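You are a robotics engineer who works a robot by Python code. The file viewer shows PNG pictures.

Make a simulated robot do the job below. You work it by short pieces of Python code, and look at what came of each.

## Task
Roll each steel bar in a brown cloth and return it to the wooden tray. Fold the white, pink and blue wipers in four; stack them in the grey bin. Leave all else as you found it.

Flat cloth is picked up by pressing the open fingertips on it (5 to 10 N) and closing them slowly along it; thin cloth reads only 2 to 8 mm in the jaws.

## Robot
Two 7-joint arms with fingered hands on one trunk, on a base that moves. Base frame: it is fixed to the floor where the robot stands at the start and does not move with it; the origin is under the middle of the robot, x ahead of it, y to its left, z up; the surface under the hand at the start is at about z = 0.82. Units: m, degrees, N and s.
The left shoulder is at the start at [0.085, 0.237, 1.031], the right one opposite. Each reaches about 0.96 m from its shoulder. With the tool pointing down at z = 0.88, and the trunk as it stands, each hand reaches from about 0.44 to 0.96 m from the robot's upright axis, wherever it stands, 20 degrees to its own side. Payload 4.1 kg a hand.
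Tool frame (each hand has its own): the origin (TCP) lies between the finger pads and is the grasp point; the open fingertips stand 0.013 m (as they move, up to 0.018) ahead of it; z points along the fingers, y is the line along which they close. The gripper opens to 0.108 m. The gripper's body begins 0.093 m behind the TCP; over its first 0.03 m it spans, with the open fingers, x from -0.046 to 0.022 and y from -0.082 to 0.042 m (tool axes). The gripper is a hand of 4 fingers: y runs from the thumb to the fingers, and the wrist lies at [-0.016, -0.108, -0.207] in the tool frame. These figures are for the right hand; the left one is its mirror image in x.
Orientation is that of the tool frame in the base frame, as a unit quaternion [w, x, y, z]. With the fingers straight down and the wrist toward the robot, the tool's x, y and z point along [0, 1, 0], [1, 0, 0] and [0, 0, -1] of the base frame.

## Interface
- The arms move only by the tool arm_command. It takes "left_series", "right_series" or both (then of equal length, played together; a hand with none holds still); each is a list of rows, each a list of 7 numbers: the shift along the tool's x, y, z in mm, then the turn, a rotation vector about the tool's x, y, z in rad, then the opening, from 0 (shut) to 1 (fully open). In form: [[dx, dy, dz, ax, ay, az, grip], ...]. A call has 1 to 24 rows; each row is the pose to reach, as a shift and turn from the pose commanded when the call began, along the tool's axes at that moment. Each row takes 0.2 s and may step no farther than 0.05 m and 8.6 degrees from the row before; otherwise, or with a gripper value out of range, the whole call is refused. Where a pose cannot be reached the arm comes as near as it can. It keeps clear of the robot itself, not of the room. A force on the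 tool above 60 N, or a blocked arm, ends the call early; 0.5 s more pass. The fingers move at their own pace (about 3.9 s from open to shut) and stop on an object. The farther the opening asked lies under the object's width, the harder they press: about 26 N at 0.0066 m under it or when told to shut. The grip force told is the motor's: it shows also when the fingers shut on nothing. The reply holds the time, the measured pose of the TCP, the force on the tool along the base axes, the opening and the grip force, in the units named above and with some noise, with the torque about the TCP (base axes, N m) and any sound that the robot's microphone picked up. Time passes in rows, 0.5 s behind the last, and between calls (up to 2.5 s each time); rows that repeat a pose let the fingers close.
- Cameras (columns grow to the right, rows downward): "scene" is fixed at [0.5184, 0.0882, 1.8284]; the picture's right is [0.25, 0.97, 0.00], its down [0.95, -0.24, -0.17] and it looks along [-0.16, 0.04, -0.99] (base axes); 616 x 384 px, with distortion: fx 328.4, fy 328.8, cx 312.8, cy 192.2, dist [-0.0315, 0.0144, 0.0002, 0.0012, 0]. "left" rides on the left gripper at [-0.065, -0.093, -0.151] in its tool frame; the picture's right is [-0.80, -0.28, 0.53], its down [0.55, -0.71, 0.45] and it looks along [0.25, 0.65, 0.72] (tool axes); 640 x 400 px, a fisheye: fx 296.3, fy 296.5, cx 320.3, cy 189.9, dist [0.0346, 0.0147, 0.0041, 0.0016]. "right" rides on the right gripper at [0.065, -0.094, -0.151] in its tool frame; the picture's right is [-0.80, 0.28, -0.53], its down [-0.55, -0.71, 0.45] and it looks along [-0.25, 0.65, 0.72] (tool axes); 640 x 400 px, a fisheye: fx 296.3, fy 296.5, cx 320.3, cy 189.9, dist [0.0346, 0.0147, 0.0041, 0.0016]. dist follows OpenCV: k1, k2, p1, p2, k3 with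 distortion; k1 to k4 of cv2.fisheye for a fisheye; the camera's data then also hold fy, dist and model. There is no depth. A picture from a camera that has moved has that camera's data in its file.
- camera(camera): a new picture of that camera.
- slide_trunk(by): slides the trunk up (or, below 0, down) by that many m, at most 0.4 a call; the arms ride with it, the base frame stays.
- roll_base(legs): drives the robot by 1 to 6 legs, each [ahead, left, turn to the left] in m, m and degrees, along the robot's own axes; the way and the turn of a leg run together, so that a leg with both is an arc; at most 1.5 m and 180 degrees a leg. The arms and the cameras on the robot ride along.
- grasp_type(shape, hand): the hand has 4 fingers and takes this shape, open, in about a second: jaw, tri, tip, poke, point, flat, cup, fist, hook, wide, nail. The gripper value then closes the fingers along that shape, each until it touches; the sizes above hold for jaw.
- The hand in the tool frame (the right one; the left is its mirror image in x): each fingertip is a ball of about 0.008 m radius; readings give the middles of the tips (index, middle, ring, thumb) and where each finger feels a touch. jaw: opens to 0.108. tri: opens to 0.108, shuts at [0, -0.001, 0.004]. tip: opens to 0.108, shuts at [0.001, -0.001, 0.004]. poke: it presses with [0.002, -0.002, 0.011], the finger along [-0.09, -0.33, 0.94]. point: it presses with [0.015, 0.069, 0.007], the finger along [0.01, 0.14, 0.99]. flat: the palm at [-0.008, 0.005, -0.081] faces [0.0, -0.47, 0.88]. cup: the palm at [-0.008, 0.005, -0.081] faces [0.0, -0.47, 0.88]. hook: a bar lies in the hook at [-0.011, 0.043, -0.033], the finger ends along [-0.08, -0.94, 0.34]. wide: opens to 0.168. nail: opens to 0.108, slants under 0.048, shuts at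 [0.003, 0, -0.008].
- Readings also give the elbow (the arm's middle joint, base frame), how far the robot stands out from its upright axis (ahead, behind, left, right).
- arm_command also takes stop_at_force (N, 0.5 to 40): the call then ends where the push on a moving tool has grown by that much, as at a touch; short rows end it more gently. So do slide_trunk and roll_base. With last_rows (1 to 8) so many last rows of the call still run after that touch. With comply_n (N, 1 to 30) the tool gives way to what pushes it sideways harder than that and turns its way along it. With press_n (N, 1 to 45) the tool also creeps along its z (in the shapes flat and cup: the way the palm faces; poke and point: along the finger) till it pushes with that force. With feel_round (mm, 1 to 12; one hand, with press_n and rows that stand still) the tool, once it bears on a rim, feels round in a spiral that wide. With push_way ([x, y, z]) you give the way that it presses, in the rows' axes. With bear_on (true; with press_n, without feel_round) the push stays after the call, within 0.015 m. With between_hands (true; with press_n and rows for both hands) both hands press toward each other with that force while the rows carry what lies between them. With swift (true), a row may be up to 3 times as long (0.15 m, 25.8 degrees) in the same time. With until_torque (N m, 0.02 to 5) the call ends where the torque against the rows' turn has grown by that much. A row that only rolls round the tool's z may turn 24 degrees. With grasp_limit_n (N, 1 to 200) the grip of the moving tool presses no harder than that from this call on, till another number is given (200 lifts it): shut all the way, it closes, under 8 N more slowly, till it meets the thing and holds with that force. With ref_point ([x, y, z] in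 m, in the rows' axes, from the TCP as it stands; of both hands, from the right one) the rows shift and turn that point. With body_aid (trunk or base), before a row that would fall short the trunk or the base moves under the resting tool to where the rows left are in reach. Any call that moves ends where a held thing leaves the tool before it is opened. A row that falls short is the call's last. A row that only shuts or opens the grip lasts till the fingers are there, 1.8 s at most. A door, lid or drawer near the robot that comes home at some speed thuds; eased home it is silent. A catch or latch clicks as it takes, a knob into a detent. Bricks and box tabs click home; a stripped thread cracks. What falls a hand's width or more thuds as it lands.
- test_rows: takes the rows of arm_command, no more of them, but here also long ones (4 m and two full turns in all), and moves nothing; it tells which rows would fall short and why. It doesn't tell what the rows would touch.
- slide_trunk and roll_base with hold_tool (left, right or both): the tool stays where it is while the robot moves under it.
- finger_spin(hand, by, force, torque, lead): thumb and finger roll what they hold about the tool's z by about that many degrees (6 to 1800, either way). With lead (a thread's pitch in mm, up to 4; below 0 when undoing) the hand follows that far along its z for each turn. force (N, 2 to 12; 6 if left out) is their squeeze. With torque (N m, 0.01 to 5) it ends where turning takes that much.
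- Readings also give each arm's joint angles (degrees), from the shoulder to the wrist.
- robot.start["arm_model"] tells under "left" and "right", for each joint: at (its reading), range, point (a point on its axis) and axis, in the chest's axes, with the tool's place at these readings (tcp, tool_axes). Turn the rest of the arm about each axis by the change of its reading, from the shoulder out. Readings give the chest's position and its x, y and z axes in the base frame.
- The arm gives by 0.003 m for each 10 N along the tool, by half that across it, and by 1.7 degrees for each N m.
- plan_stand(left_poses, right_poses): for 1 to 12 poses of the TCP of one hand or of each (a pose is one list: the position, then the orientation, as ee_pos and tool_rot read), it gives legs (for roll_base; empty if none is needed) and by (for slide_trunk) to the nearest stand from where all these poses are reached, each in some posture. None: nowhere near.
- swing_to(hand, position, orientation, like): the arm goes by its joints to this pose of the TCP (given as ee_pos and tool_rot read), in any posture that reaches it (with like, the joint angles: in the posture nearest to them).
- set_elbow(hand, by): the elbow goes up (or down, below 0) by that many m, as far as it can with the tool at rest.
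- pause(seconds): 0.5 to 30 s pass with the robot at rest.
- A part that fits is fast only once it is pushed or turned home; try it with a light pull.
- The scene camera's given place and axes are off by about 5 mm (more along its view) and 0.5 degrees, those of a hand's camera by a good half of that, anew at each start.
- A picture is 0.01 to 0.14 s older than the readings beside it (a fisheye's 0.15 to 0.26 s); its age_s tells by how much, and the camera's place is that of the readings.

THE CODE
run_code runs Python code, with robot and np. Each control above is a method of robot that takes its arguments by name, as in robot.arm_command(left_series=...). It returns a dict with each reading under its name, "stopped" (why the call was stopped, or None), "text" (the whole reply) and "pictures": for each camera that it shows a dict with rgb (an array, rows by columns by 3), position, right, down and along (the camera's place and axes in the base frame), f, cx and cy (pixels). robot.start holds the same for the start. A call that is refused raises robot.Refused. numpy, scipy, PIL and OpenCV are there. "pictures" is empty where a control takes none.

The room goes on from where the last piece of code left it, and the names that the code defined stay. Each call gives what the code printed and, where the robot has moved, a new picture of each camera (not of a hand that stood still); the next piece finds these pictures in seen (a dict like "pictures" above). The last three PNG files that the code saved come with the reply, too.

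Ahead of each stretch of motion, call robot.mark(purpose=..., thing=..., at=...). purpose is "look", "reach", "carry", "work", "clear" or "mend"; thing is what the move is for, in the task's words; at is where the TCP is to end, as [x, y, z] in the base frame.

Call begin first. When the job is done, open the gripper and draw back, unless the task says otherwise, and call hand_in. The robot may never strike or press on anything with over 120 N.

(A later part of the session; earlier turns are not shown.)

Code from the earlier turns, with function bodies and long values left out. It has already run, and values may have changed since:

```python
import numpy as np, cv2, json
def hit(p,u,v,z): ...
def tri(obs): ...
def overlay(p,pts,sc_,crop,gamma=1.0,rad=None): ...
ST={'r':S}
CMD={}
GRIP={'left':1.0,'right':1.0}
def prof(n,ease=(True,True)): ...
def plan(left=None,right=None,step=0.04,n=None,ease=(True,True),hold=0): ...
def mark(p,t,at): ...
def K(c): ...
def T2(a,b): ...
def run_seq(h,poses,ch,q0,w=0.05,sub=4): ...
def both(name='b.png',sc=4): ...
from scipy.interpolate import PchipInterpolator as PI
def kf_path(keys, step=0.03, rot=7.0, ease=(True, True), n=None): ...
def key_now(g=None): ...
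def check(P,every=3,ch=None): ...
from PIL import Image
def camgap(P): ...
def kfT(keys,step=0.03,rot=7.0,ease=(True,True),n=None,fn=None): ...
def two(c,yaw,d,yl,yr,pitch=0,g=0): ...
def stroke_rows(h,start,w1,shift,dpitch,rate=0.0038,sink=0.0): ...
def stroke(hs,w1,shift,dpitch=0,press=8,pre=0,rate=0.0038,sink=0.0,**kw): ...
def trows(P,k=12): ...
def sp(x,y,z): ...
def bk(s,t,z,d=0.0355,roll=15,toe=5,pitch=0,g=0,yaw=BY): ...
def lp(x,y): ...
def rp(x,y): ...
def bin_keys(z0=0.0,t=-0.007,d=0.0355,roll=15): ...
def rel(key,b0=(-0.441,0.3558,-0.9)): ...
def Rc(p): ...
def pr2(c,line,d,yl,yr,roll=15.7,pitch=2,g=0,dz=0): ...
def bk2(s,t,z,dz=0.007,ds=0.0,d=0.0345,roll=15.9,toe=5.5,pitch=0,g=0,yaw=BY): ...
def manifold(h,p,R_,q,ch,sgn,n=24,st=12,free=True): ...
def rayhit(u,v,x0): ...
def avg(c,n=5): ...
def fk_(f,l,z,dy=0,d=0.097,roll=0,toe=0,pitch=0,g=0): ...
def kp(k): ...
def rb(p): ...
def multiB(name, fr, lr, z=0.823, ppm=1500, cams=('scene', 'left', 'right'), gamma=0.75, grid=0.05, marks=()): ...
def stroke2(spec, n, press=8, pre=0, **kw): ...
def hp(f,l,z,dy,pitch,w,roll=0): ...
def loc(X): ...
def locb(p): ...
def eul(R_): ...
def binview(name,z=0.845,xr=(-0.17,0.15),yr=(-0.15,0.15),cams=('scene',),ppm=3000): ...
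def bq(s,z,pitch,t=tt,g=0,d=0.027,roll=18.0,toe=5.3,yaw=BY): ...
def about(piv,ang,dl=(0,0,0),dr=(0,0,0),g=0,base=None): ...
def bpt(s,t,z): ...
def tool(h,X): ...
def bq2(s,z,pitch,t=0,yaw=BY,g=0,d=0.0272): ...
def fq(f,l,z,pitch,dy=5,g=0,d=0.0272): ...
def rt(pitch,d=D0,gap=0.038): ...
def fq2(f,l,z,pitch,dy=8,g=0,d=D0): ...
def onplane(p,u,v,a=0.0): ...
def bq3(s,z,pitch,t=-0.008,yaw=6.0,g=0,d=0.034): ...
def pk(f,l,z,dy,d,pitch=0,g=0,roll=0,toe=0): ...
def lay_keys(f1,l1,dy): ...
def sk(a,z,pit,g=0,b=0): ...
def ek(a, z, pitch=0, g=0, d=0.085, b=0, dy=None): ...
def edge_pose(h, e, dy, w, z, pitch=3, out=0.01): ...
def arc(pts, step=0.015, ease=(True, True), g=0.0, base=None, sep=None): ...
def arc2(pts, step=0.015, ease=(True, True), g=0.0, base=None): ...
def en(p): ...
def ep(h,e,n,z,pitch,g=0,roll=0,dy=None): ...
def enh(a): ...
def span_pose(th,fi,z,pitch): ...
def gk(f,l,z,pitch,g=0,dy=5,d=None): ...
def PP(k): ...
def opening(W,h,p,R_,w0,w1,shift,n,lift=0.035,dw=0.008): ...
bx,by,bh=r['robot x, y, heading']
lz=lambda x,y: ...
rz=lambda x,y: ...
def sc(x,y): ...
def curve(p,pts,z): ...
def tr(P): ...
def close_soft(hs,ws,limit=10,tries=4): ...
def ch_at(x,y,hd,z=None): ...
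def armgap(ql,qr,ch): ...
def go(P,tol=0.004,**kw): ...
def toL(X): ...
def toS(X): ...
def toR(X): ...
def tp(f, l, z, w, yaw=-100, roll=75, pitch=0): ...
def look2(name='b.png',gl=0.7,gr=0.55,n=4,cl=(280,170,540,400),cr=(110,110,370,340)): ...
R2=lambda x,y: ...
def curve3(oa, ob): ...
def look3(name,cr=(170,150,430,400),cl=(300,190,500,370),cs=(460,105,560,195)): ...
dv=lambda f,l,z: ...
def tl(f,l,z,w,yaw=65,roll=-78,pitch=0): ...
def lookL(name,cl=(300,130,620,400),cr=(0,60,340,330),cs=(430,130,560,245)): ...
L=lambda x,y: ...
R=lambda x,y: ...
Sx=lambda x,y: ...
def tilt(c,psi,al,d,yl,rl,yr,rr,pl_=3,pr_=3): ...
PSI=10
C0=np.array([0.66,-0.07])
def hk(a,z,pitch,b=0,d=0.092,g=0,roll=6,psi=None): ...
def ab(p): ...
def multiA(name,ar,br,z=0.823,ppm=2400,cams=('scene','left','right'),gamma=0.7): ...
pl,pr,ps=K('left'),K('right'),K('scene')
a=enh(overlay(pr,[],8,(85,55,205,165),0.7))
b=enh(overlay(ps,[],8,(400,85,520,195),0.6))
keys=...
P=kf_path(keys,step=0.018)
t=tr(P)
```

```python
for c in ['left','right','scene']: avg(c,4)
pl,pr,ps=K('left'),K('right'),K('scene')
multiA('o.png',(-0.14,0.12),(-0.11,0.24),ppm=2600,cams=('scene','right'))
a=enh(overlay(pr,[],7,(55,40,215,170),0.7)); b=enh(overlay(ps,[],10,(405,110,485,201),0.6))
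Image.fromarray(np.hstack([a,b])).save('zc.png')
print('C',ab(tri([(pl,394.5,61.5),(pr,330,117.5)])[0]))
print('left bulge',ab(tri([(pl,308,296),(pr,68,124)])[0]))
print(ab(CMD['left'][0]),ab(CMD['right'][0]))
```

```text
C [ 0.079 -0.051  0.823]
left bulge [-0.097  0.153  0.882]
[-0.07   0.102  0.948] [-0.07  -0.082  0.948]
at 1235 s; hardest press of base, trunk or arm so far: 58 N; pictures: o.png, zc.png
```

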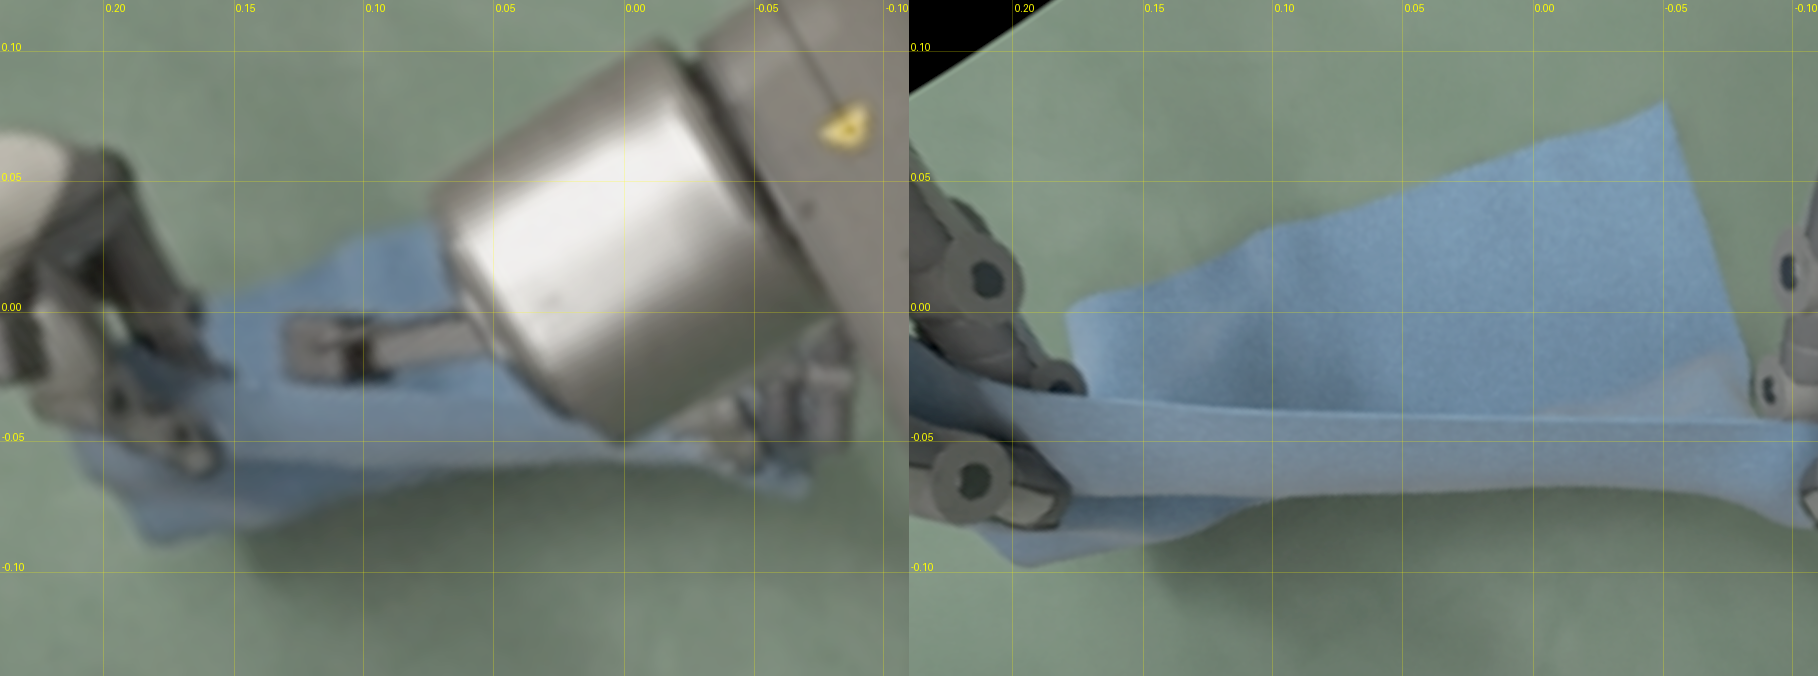

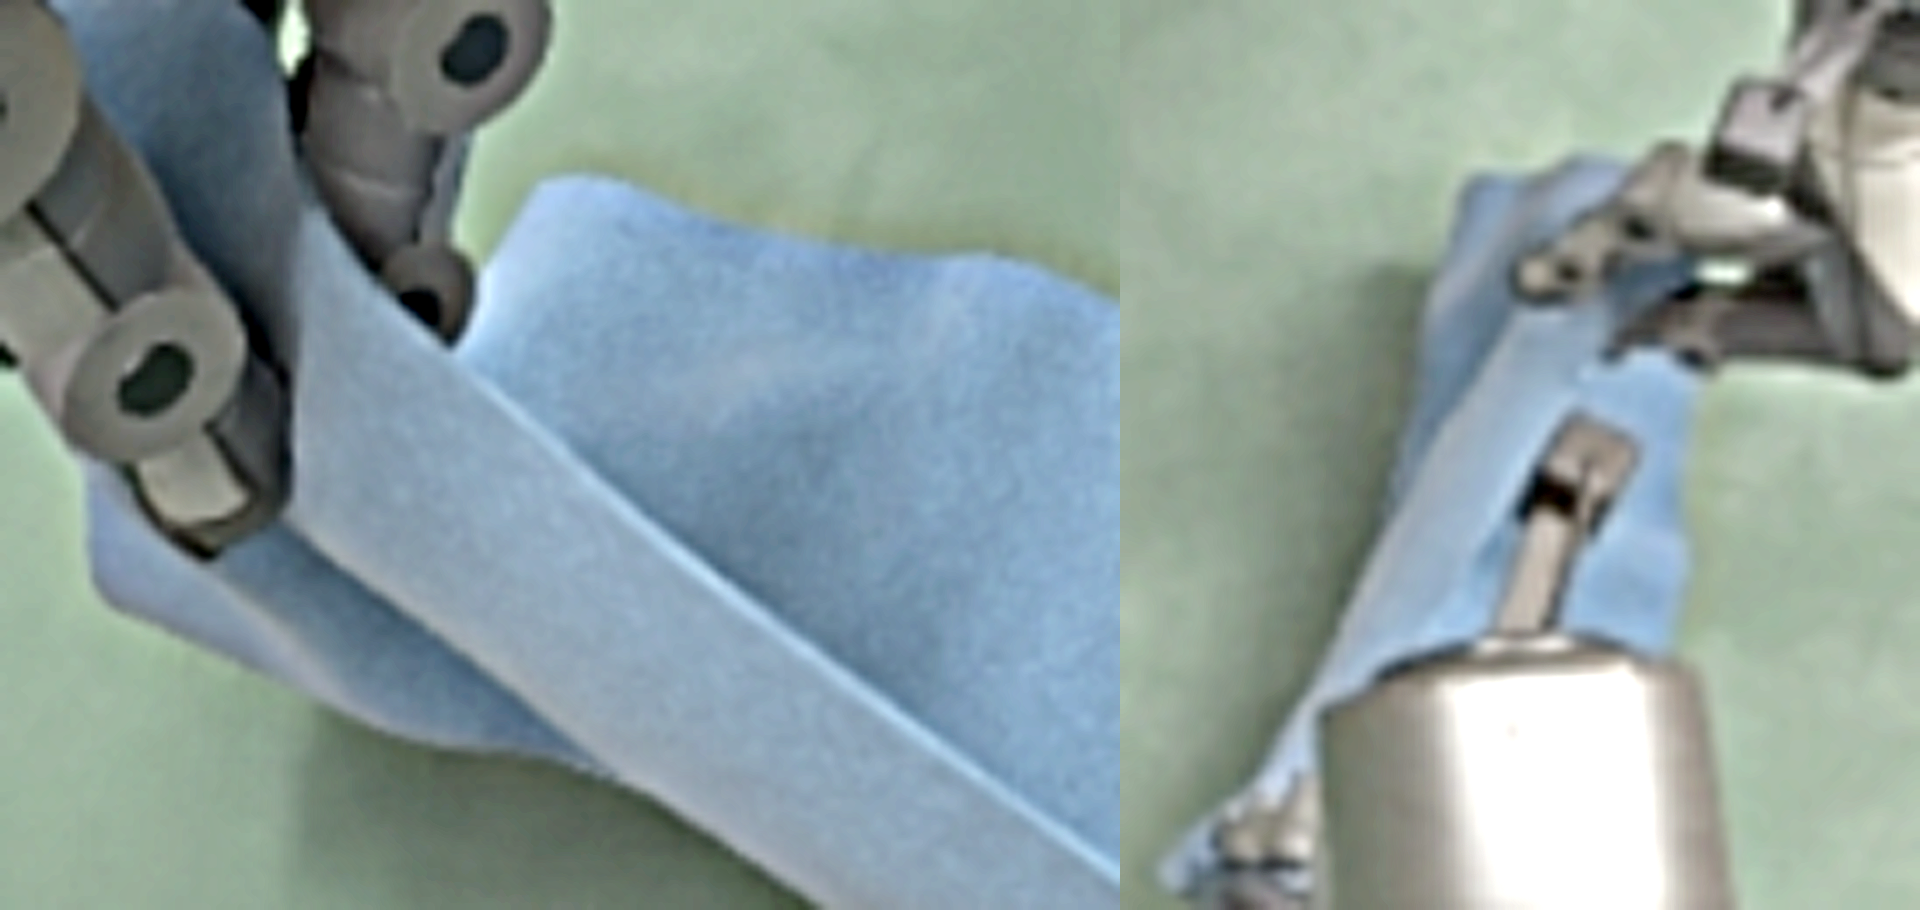

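```python
Cc=np.array([0.079,-0.051]); ee=np.array([0.002,0.178])-Cc; ee/=np.linalg.norm(ee); nn=np.array([ee[1],-ee[0]]); SK=np.degrees(np.arctan2(nn[1],nn[0])); print(SK)
def ne_pose(n,e,z,pitch,yaw,roll,w=0):
    q=Cc+nn*n+ee*e; c=C0+q[0]*np.array([np.cos(np.radians(PSI)),np.sin(np.radians(PSI))])+q[1]*np.array([-np.sin(np.radians(PSI)),np.cos(np.radians(PSI))])
    return hp(c[0],c[1],z,yaw,pitch,w,roll)
def ne(p):
    q=ab(p); v=q[:2]-Cc; return np.round([v@nn,v@ee,q[2]],3)
print(ne(CMD['left'][0]),ne(CMD['right'][0]))
KR=[(-0.146,0.020,0.938,-22,14),(-0.138,0.022,0.931,-20,18),(-0.11,0.022,0.930,-22,19),(-0.075,0.022,0.915,-28,19),(-0.043,0.022,0.888,-33,19),(-0.021,0.022,0.860,-35,19)]
KL=[(-0.118,0.202,0.935,-22,19),(-0.134,0.206,0.923,-20,26),(-0.108,0.207,0.918,-22,28),(-0.079,0.207,0.904,-28,28),(-0.051,0.207,0.881,-33,28),(-0.033,0.207,0.858,-35,28)]
def seq(keys,roll,h,n):
    # equal timing for both hands
    p0,R0=CMD[h]; e0=eul(R0); k0=[*ne(p0),e0[1],e0[0]-bh]
    f=PI(np.arange(len(keys)+1),np.array([k0]+[list(k) for k in keys],float))
    return f
def both_keys(KL,KR,wts,n,rl=-6,rr=6,ease=(True,True)):
    u=np.r_[0,np.cumsum(wts)]; out={}
    for h,keys,ro in (('left',KL,rl),('right',KR,rr)):
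        p0,R0=CMD[h]; e0=eul(R0); q=ab(p0); v=rb(p0)
        k0=[*ne(p0),e0[1],e0[0]-bh,GRIP[h]*0.108]
        f=PI(u,np.array([k0]+[list(k)+[0]*(6-len(k)) for k in keys],float))
        out[h]=[ne_pose(*x[:5],ro,max(x[5],0)) for x in f(prof(n,ease)*u[-1])]
    return out
P=both_keys(KL,KR,[0.03,0.024,0.03,0.038,0.042,0.036],16)
print(np.round([np.linalg.norm(a[0]-b[0]) for a,b in zip(P['left'],P['right'])],3),camgap(P)); check(P); t=tr(P); print(t[:400])
```

```text
18.58493743190947
[-0.092  0.193  0.948] [-0.151  0.018  0.948]
[0.184 0.184 0.184 0.184 0.185 0.185 0.185 0.185 0.185 0.185 0.185 0.185
 0.185 0.185 0.185 0.185] 0.08742962422258514
left err 0.0000 margin [(25, 5), (24, 5), (28, 5), (35, 5), (40, 5), (42, 5)] clear 0.199 [ 62.  37. -76.  94.  67. -73.  98.]
right err 0.0740 margin [(26, 6), (20, 6), (9, 6), (0, 6), (0, 6), (-1, 3)] clear 0.109 [  72.   17.  -76.   19.  -85.   71. -172.]
right hand would fall short: row 12, 13, 14, 15, 16 (row 12: joint 7 at its end (1 is at the shoulder); short by 0.004 m and 0.0 degrees; another posture of the arm reaches the last pose; with body_aid the robot looks for a place from which the rows are in reach)
left fingertips at the last pose, as now bent (base frame): [[0.358, 0.602, 0.853], [0.341, 0.607, 0.853], [0.327, 0.617, 0.856], [0.348
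at 1235 s; hardest press of base, trunk or arm so far: 58 N; pictures: scene
```

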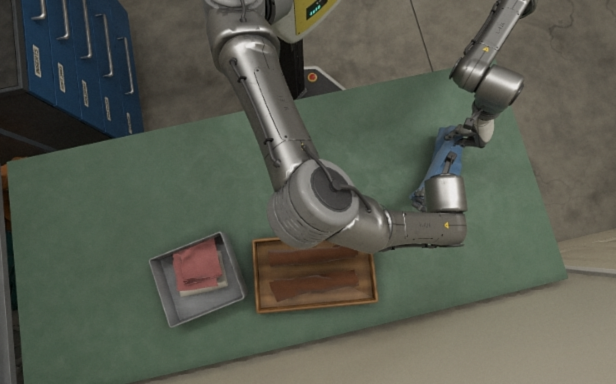

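```python
for dz in (0,-0.08,-0.15):
  for dh in (0,10):
    ch=ch_at(-0.1195,0.1961,35.3+dh,1.282+dz)
    for yr,pt in [(19,-35),(12,-32),(24,-30)]:
        oR=run_seq('right',[CMD['right'],ne_pose(-0.138,0.022,0.931,-20,yr,6),ne_pose(-0.075,0.022,0.915,-28,yr,6),ne_pose(-0.012,0.022,0.84,pt,yr,6),ne_pose(0.03,0.022,0.85,pt,yr,6)],ch,ST['r']['right_joint angles'],w=0.02,sub=4)
        print(dz,dh,yr,pt,[(round(x[0],3),round(x[1]),x[2]) for x in oR[1:]],min(x[3] for x in oR),oR[-1][4].round())
```

```text
0 0 19 -35 [(np.float64(0.0), 23, 6), (np.float64(0.0), 8, 6), (np.float64(0.123), -18, 3), (np.float64(0.546), -18, 2)] 0.111 [  90.   13. -147.   21.   55.   87. -172.]
0 0 12 -32 [(np.float64(0.0), 30, 6), (np.float64(0.0), 17, 6), (np.float64(0.031), 0, 6), (np.float64(0.113), -18, 3)] 0.113 [  78.   12. -130.   13.  -28.   61. -172.]
0 0 24 -30 [(np.float64(0.0), 16, 6), (np.float64(0.0), 2, 6), (np.float64(0.098), 0, 6), (np.float64(0.189), -18, 3)] 0.114 [  75.   -1.  -87.    2.  -68.   71. -172.]
0 10 19 -35 [(np.float64(0.0), 28, 6), (np.float64(0.0), 14, 6), (np.float64(0.028), 0, 6), (np.float64(0.105), -12, 3)] 0.091 [  70.   20.  -73.    8.  -84.   71. -172.]
0 10 12 -32 [(np.float64(0.0), 34, 7), (np.float64(0.0), 22, 6), (np.float64(0.0), 6, 6), (np.float64(0.017), 0, 6)] 0.092 [  69.   29.  -79.   26.  -82.   65. -172.]
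0 10 24 -30 [(np.float64(0.0), 21, 6), (np.float64(0.0), 8, 6), (np.float64(0.032), 0, 6), (np.float64(0.083), 0, 6)] 0.093 [  68.   28.  -71.   25.  -88.   66. -172.]
-0.08 0 19 -35 [(np.float64(0.0), 23, 6), (np.float64(0.0), 10, 6), (np.float64(0.053), 0, 6), (np.float64(0.142), -18, 3)] 0.101 [  81.    2.  -90.    2.  -67.   80. -172.]
-0.08 0 12 -32 [(np.float64(0.0), 29, 6), (np.float64(0.0), 18, 6), (np.float64(0.0), 2, 6), (np.float64(0.079), -18, 3)] 0.101 [  80.   10.  -81.    2.  -77.   74. -172.]
-0.08 0 24 -30 [(np.float64(0.0), 16, 6), (np.float64(0.0), 5, 6), (np.float64(0.051), 0, 6), (np.float64(0.142), -18, 3)] 0.103 [  80.    9.  -72.    2.  -84.   73. -172.]
-0.08 10 19 -35 [(np.float64(0.0), 27, 6), (np.float64(0.0), 15, 6), (np.float64(0.0), 0, 6), (np.float64(0.043), 0, 6)] 0.081 [  74.   31.  -74.   28.  -85.   76. -172.]
-0.08 10 12 -32 [(np.float64(0.0), 33, 6), (np.float64(0.0), 23, 6), (np.float64(0.0), 11, 6), (np.float64(0.0), 4, 6)] 0.085 [  75.   36.  -81.   38.  -80.   70. -168.]
-0.08 10 24 -30 [(np.float64(0.0), 20, 6), (np.float64(0.0), 10, 6), (np.float64(0.006), 0, 6), (np.float64(0.043), 0, 6)] 0.087 [  72.   35.  -72.   37.  -87.   72. -172.]
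-0.15 0 19 -35 [(np.float64(0.0), 21, 6), (np.float64(0.0), 11, 6), (np.float64(0.03), 0, 6), (np.float64(0.111), -18, 3)] 0.094 [  86.    7.  -80.    2.  -77.   84. -172.]
-0.15 0 12 -32 [(np.float64(0.0), 28, 6), (np.float64(0.0), 19, 6), (np.float64(0.0), 5, 6), (np.float64(0.034), -3, 3)] 0.095 [  84.   18.  -79.   17.  -79.   78. -172.]
-0.15 0 24 -30 [(np.float64(0.0), 15, 6), (np.float64(0.0), 5, 6), (np.float64(0.033), 0, 6), (np.float64(0.101), -5, 3)] 0.097 [  84.   17.  -71.   15.  -86.   79. -172.]
-0.15 10 19 -35 [(np.float64(0.0), 25, 6), (np.float64(0.0), 15, 6), (np.float64(0.0), 3, 6), (np.float64(0.024), 0, 6)] 0.078 [  79.   36.  -76.   34.  -82.   80. -172.]
-0.15 10 12 -32 [(np.float64(0.0), 31, 6), (np.float64(0.0), 23, 6), (np.float64(0.0), 13, 6), (np.float64(0.0), 6, 6)] 0.083 [  80.   40.  -81.   43.  -79.   75. -166.]
-0.15 10 24 -30 [(np.float64(0.0), 18, 6), (np.float64(0.0), 10, 6), (np.float64(0.0), 1, 6), (np.float64(0.027), 0, 6)] 0.085 [  77.   39.  -73.   42.  -85.   76. -172.]
at 1235 s; hardest press of base, trunk or arm so far: 58 N; pictures: none, as the robot has not moved
```

```python
for (x,y,hd,dz) in [(-0.1195,0.1961,58,0),(-0.1195,0.1961,58,-0.08),(-0.1195,0.10,55,-0.08),(-0.1195,0.1961,65,-0.08),(-0.1195,0.1961,35.3,-0.08)]:
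    ch=ch_at(x,y,hd,1.282+dz)
    for yr,pt in [(20,-32),(14,-25),(8,-20)]:
        oR=run_seq('right',[CMD['right'],ne_pose(-0.138,0.022,0.931,-20,yr,6),ne_pose(-0.075,0.022,0.915,-25,yr,6),ne_pose(-0.012,0.022,0.84,pt,yr,6),ne_pose(0.02,0.022,0.85,pt,yr,6)],ch,ST['r']['right_joint angles'],w=0.02,sub=4)
        oL=run_seq('left',[CMD['left'],ne_pose(-0.134,0.207,0.923,-20,26,-6),ne_pose(-0.025,0.207,0.84,pt,28,-6)],ch,ST['r']['left_joint angles'],w=0.02,sub=4)
        print((x,y,hd,dz),yr,pt,'R',[(round(float(x[0]),3),round(x[1]),x[2]) for x in oR[2:]],min(x[3] for x in oR),'L',[(round(float(x[0]),3),round(x[1]),x[2]) for x in oL],min(x[3] for x in oL))
```

```text
(-0.1195, 0.1961, 58, 0) 20 -32 R [(0.0, 19, 6), (0.0, 4, 6), (0.0, 0, 6)] 0.084 L [(0.0, 29, 1), (0.0, 32, 5), (0.0, 27, 1)] 0.182
(-0.1195, 0.1961, 58, 0) 14 -25 R [(0.0, 27, 6), (0.0, 18, 6), (0.0, 14, 6)] 0.099 L [(0.0, 29, 1), (0.0, 32, 5), (0.0, 28, 1)] 0.18
(-0.1195, 0.1961, 58, 0) 8 -20 R [(0.0, 32, 6), (0.0, 30, 7), (0.0, 29, 6)] 0.115 L [(0.0, 29, 1), (0.0, 32, 5), (0.0, 29, 1)] 0.178
(-0.1195, 0.1961, 58, -0.08) 20 -32 R [(0.0, 19, 6), (0.0, 8, 6), (0.0, 4, 6)] 0.082 L [(0.0, 28, 5), (0.0, 32, 5), (0.0, 32, 1)] 0.182
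(-0.1195, 0.1961, 58, -0.08) 14 -25 R [(0.0, 27, 6), (0.0, 20, 6), (0.0, 17, 6)] 0.098 L [(0.0, 28, 5), (0.0, 32, 5), (0.0, 33, 1)] 0.18
(-0.1195, 0.1961, 58, -0.08) 8 -20 R [(0.0, 34, 6), (0.0, 34, 6), (0.0, 30, 6)] 0.114 L [(0.0, 28, 5), (0.0, 32, 5), (0.0, 34, 1)] 0.178
(-0.1195, 0.1, 55, -0.08) 20 -32 R [(0.0, 17, 6), (0.004, 0, 6), (0.05, 0, 6)] 0.093 L [(0.0, 29, 5), (0.0, 34, 5), (0.0, 36, 1)] 0.182
(-0.1195, 0.1, 55, -0.08) 14 -25 R [(0.0, 24, 6), (0.0, 14, 6), (0.0, 8, 6)] 0.103 L [(0.0, 29, 5), (0.0, 34, 5), (0.0, 37, 1)] 0.18
(-0.1195, 0.1, 55, -0.08) 8 -20 R [(0.0, 32, 6), (0.0, 28, 6), (0.0, 22, 6)] 0.117 L [(0.0, 29, 5), (0.0, 34, 5), (0.0, 37, 1)] 0.178
(-0.1195, 0.1961, 65, -0.08) 20 -32 R [(0.0, 19, 6), (0.0, 9, 6), (0.0, 6, 6)] 0.08 L [(0.0, 26, 1), (0.0, 28, 1), (0.0, 21, 1)] 0.182
(-0.1195, 0.1961, 65, -0.08) 14 -25 R [(0.0, 27, 6), (0.0, 22, 6), (0.0, 19, 6)] 0.097 L [(0.0, 26, 1), (0.0, 28, 1), (0.0, 23, 1)] 0.18
(-0.1195, 0.1961, 65, -0.08) 8 -20 R [(0.0, 34, 6), (0.0, 34, 7), (0.0, 32, 6)] 0.114 L [(0.0, 26, 1), (0.0, 28, 1), (0.0, 24, 1)] 0.178
(-0.1195, 0.1961, 35.3, -0.08) 20 -32 R [(0.0, 11, 6), (0.038, 0, 6), (0.109, -13, 3)] 0.101 L [(0.0, 28, 5), (0.0, 18, 3), (0.0, 23, 5)] 0.182
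(-0.1195, 0.1961, 35.3, -0.08) 14 -25 R [(0.0, 19, 6), (0.0, 8, 6), (0.0, 1, 6)] 0.108 L [(0.0, 28, 5), (0.0, 18, 3), (0.0, 23, 3)] 0.18
(-0.1195, 0.1961, 35.3, -0.08) 8 -20 R [(0.0, 26, 6), (0.0, 21, 6), (0.0, 15, 6)] 0.121 L [(0.0, 28, 5), (0.0, 18, 3), (0.0, 22, 3)] 0.178
at 1235 s; hardest press of base, trunk or arm so far: 58 N; pictures: none, as the robot has not moved
```

```python
def ap(a,b,z,pitch,yaw,roll,w=0):
    c=C0+a*np.array([np.cos(np.radians(PSI)),np.sin(np.radians(PSI))])+b*np.array([-np.sin(np.radians(PSI)),np.cos(np.radians(PSI))])
    return hp(c[0],c[1],z,yaw,pitch,w,roll)
WL=[ap(-0.088,0.108,0.935,-22,5,-6),ap(-0.110,0.115,0.922,-22,-2,-6)]
WR=[ap(-0.115,-0.074,0.938,-22,4,6),ap(-0.165,-0.061,0.928,-22,-4,6)]
P=plan(left=WL,right=WR,step=0.014)
print(np.round([np.linalg.norm(a[0]-b[0]) for a,b in zip(P['left'],P['right'])],3),camgap(P)); check(P); t=tr(P); print(t[:100])
if t.startswith('every'):
    mark('work','blue wiper',(WL[-1][0]+WR[-1][0])/2)
    ok=go(P)
    both('b.png')
    multiA('o.png',(-0.2,0.1),(-0.12,0.22),ppm=1900)
```

```text
[0.184 0.184 0.184 0.184 0.184 0.184 0.184 0.184 0.184] 0.09110129436047527
left err 0.0000 margin [(29, 3), (26, 3), (25, 3), (25, 3)] clear 0.261 [ 64.  41. -79. 119.  53. -78.  93.]
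right err 0.0000 margin [(28, 7), (30, 7), (34, 3), (35, 3)] clear 0.183 [  85.   58. -102.  109. -108.   51.  -99.]
every row is in reach
left fingertips at the last pose, as now bent (base frame): [[0.306, 0.52, 0.9
t 1236.8 stopped: None | base [-0.1195, 0.1961, 35.3] chest z 1.2828
  left [0.2998, 0.5241, 0.9226] yaw/pitch/roll [ 32.9 -21.5  -5.7] F [1.0, 5.0, -0.6] T [-0.91, -0.08, -0.18] w 0.0 gf 14.1 elb [-0.014, 0.755, 1.152] q [58.8, 38.6, -73.1, 118.6, 50.6, -83.5, 88.8]
  right [0.3885, 0.3578, 0.9288] yaw/pitch/roll [ 31.5 -22.1   6. ] F [-1.3, 0.2, -2.6] T [0.2, -0.26, 0.24] w 0.0 gf 13.7 elb [0.457, 0.099, 1.408] q [100.7, 52.5, -124.2, 108.6, -103.3, 35.8, -93.7]
  * left joints allow a turn about the tool's z of [230.0, -100.0]
  * right joints allow a turn about the tool's z of [360.0, -20.0]
  * hardest press of base, trunk or arm so far 58 N
  * stops so far 1
at 1237 s; hardest press of base, trunk or arm so far: 58 N; pictures: scene, right, left, b.png, o.png
```

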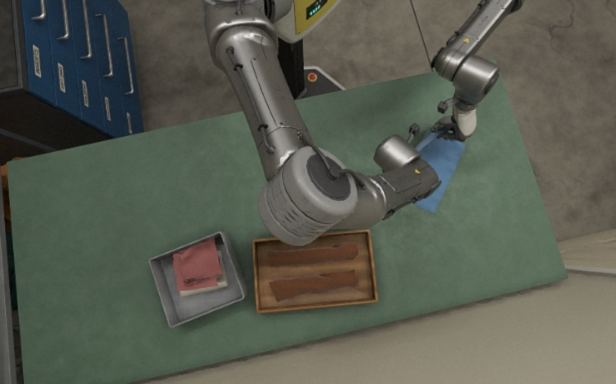

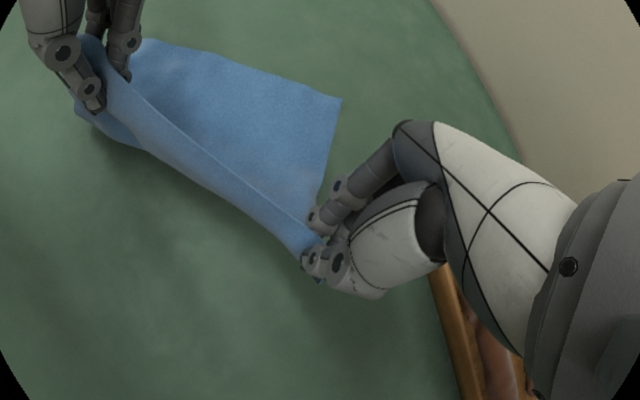

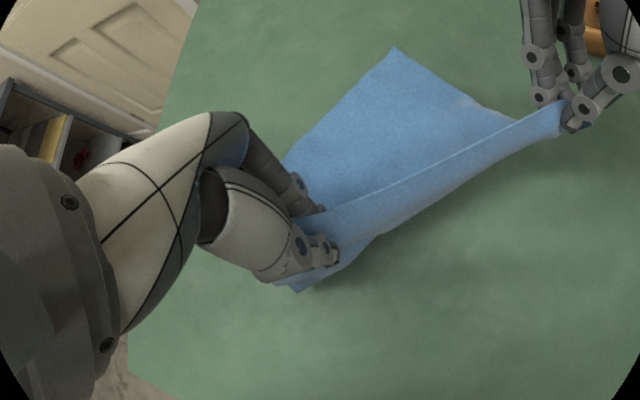

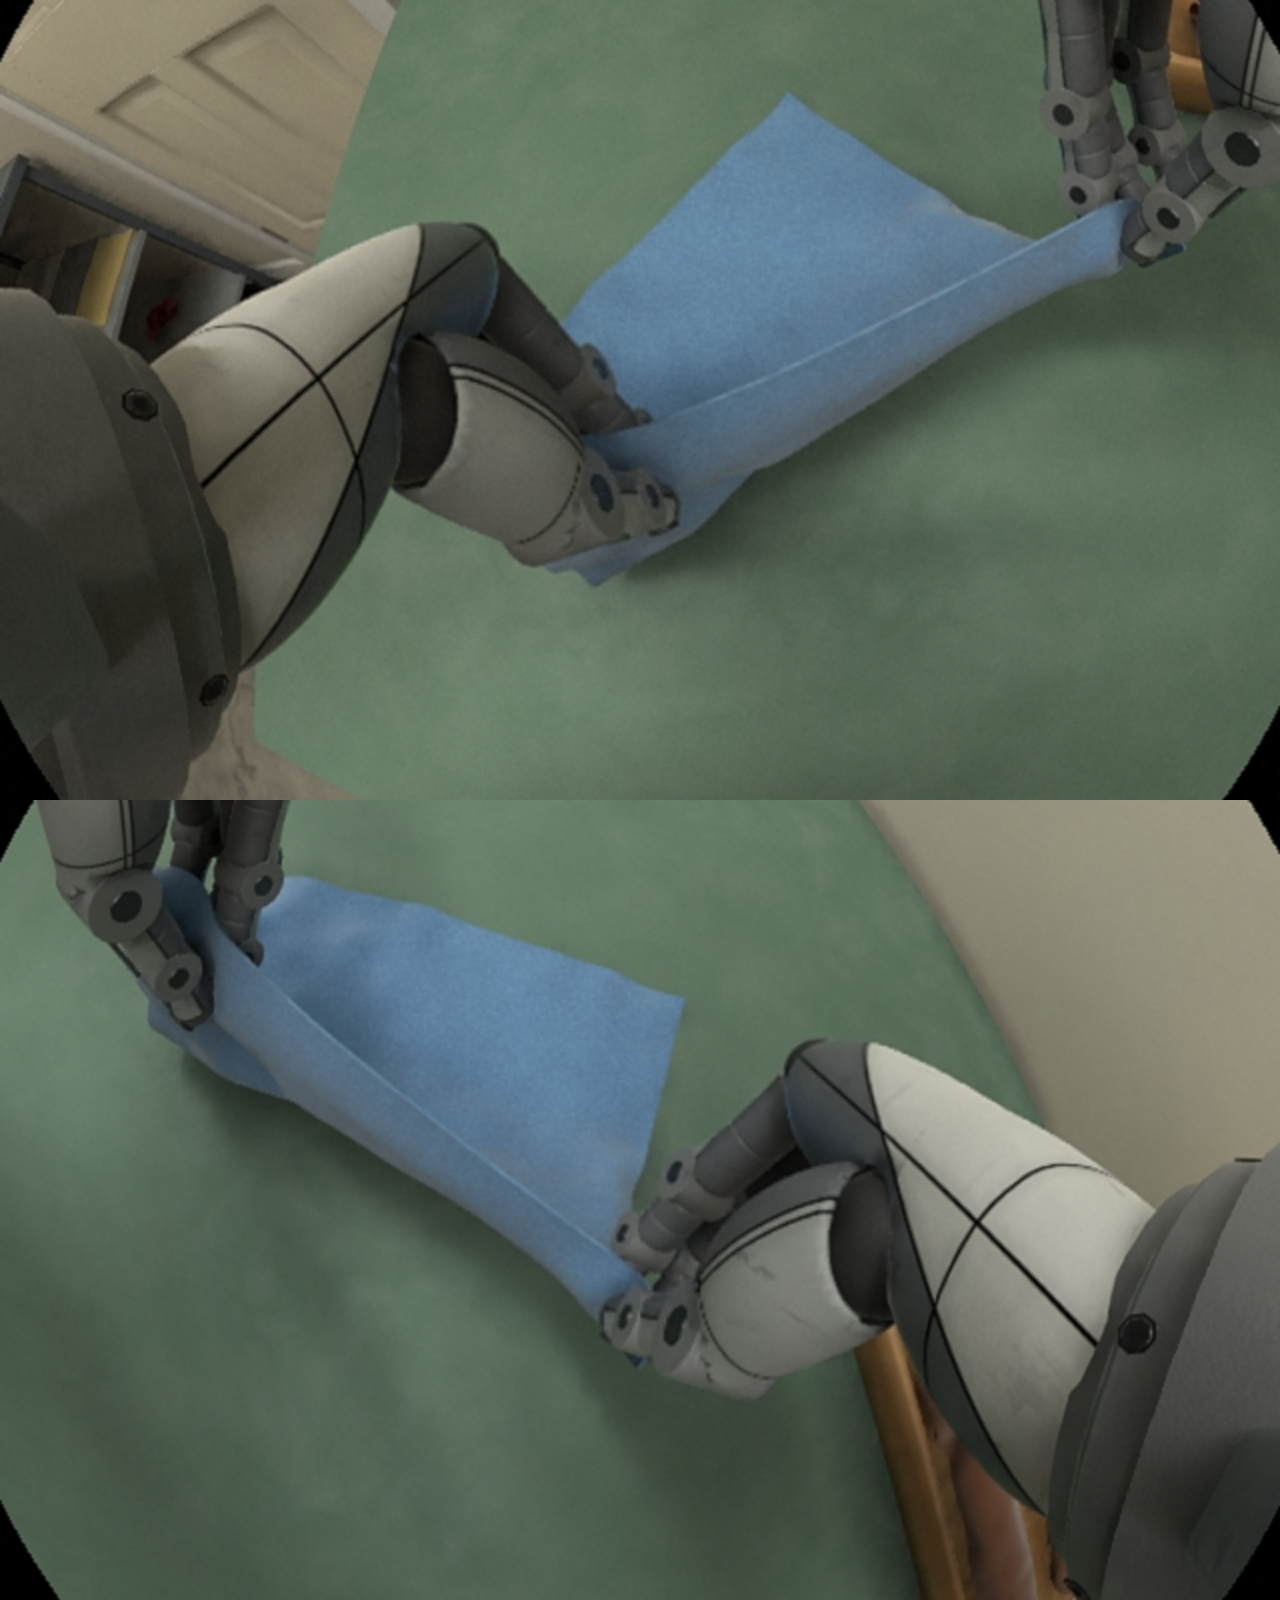

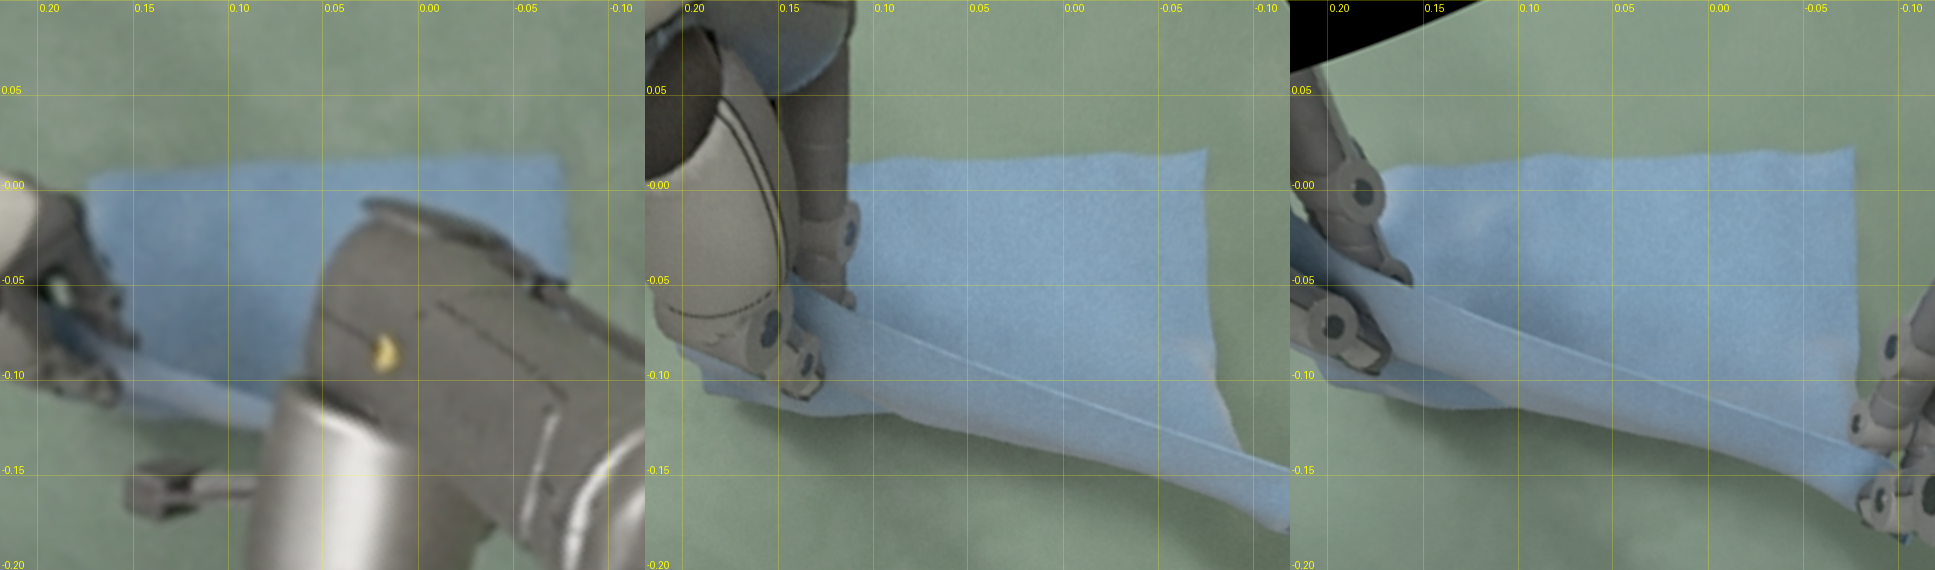

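```python
Cc=np.array([0.021,-0.076]); ee=np.array([0.009,0.175])-Cc; ee/=np.linalg.norm(ee); nn=np.array([ee[1],-ee[0]]); print(np.degrees(np.arctan2(nn[1],nn[0])),ne(CMD['left'][0]),ne(CMD['right'][0]))
KR=[(-0.15,0.023,0.930,-22,3),(-0.11,0.022,0.929,-24,9),(-0.075,0.022,0.914,-28,11),(-0.043,0.022,0.887,-31,11),(-0.021,0.022,0.860,-32,11)]
KL=[(-0.120,0.205,0.921,-22,5),(-0.106,0.207,0.917,-24,11),(-0.079,0.207,0.903,-28,13),(-0.051,0.207,0.880,-31,13),(-0.033,0.207,0.858,-32,13)]
P=both_keys(KL,KR,[0.035,0.04,0.038,0.042,0.036],15)
print(np.round([np.linalg.norm(a[0]-b[0]) for a,b in zip(P['left'],P['right'])],3),camgap(P)); check(P); t=tr(P); print(t[:200])
if t.startswith('every'):
    mark('work','blue wiper',(P['left'][-1][0]+P['right'][-1][0])/2)
    ok=go(P)
    both('b.png')
    multiA('o.png',(-0.17,0.08),(-0.12,0.22),ppm=1900)
```

```text
2.7371563050606844 [-0.122  0.197  0.922] [-0.185  0.024  0.928]
[0.184 0.185 0.185 0.185 0.185 0.185 0.185 0.185 0.185 0.185 0.185 0.185
 0.185 0.185 0.185] 0.09112857561071018
left err 0.0000 margin [(24, 3), (26, 3), (31, 3), (39, 5), (42, 5), (43, 5)] clear 0.2 [ 63.  36. -77.  94.  65. -72.  85.]
right err 0.0000 margin [(26, 7), (30, 7), (25, 6), (16, 6), (11, 6), (11, 6)] clear 0.127 [  72.   34.  -88.   53.  -83.   61. -160.]
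every row is in reach
left fingertips at the last pose, as now bent (base frame): [[0.358, 0.593, 0.853], [0.344, 0.603, 0.853], [0.332, 0.616, 0.856], [0.347, 0.591, 0.86]]
right fingertips at the la
t 1240.3 stopped: None | base [-0.1195, 0.1961, 35.3] chest z 1.2831
  left [0.3512, 0.5972, 0.8585] yaw/pitch/roll [ 48.3 -31.7  -5.8] F [0.3, 5.3, 0.1] T [-1.06, -0.4, -0.01] w 0.0 gf 14.4 elb [0.004, 0.736, 1.134] q [57.7, 33.9, -70.1, 93.4, 60.8, -77.5, 82.9]
  right [0.4983, 0.4796, 0.8606] yaw/pitch/roll [ 46.5 -32.1   5.9] F [-1.8, -2.4, -1.8] T [0.66, -0.39, 0.04] w 0.0 gf 13.8 elb [0.449, 0.187, 1.259] q [81.0, 34.2, -109.8, 54.7, -63.0, 50.3, -163.6]
  * left joints allow a turn about the tool's z of [110.0, -60.0]
  * right joints allow a turn about the tool's z of [80.0, 0.0]
  * hardest press of base, trunk or arm so far 58 N
  * stops so far 1
at 1240 s; hardest press of base, trunk or arm so far: 58 N; pictures: scene, right, left, b.png, o.png
```

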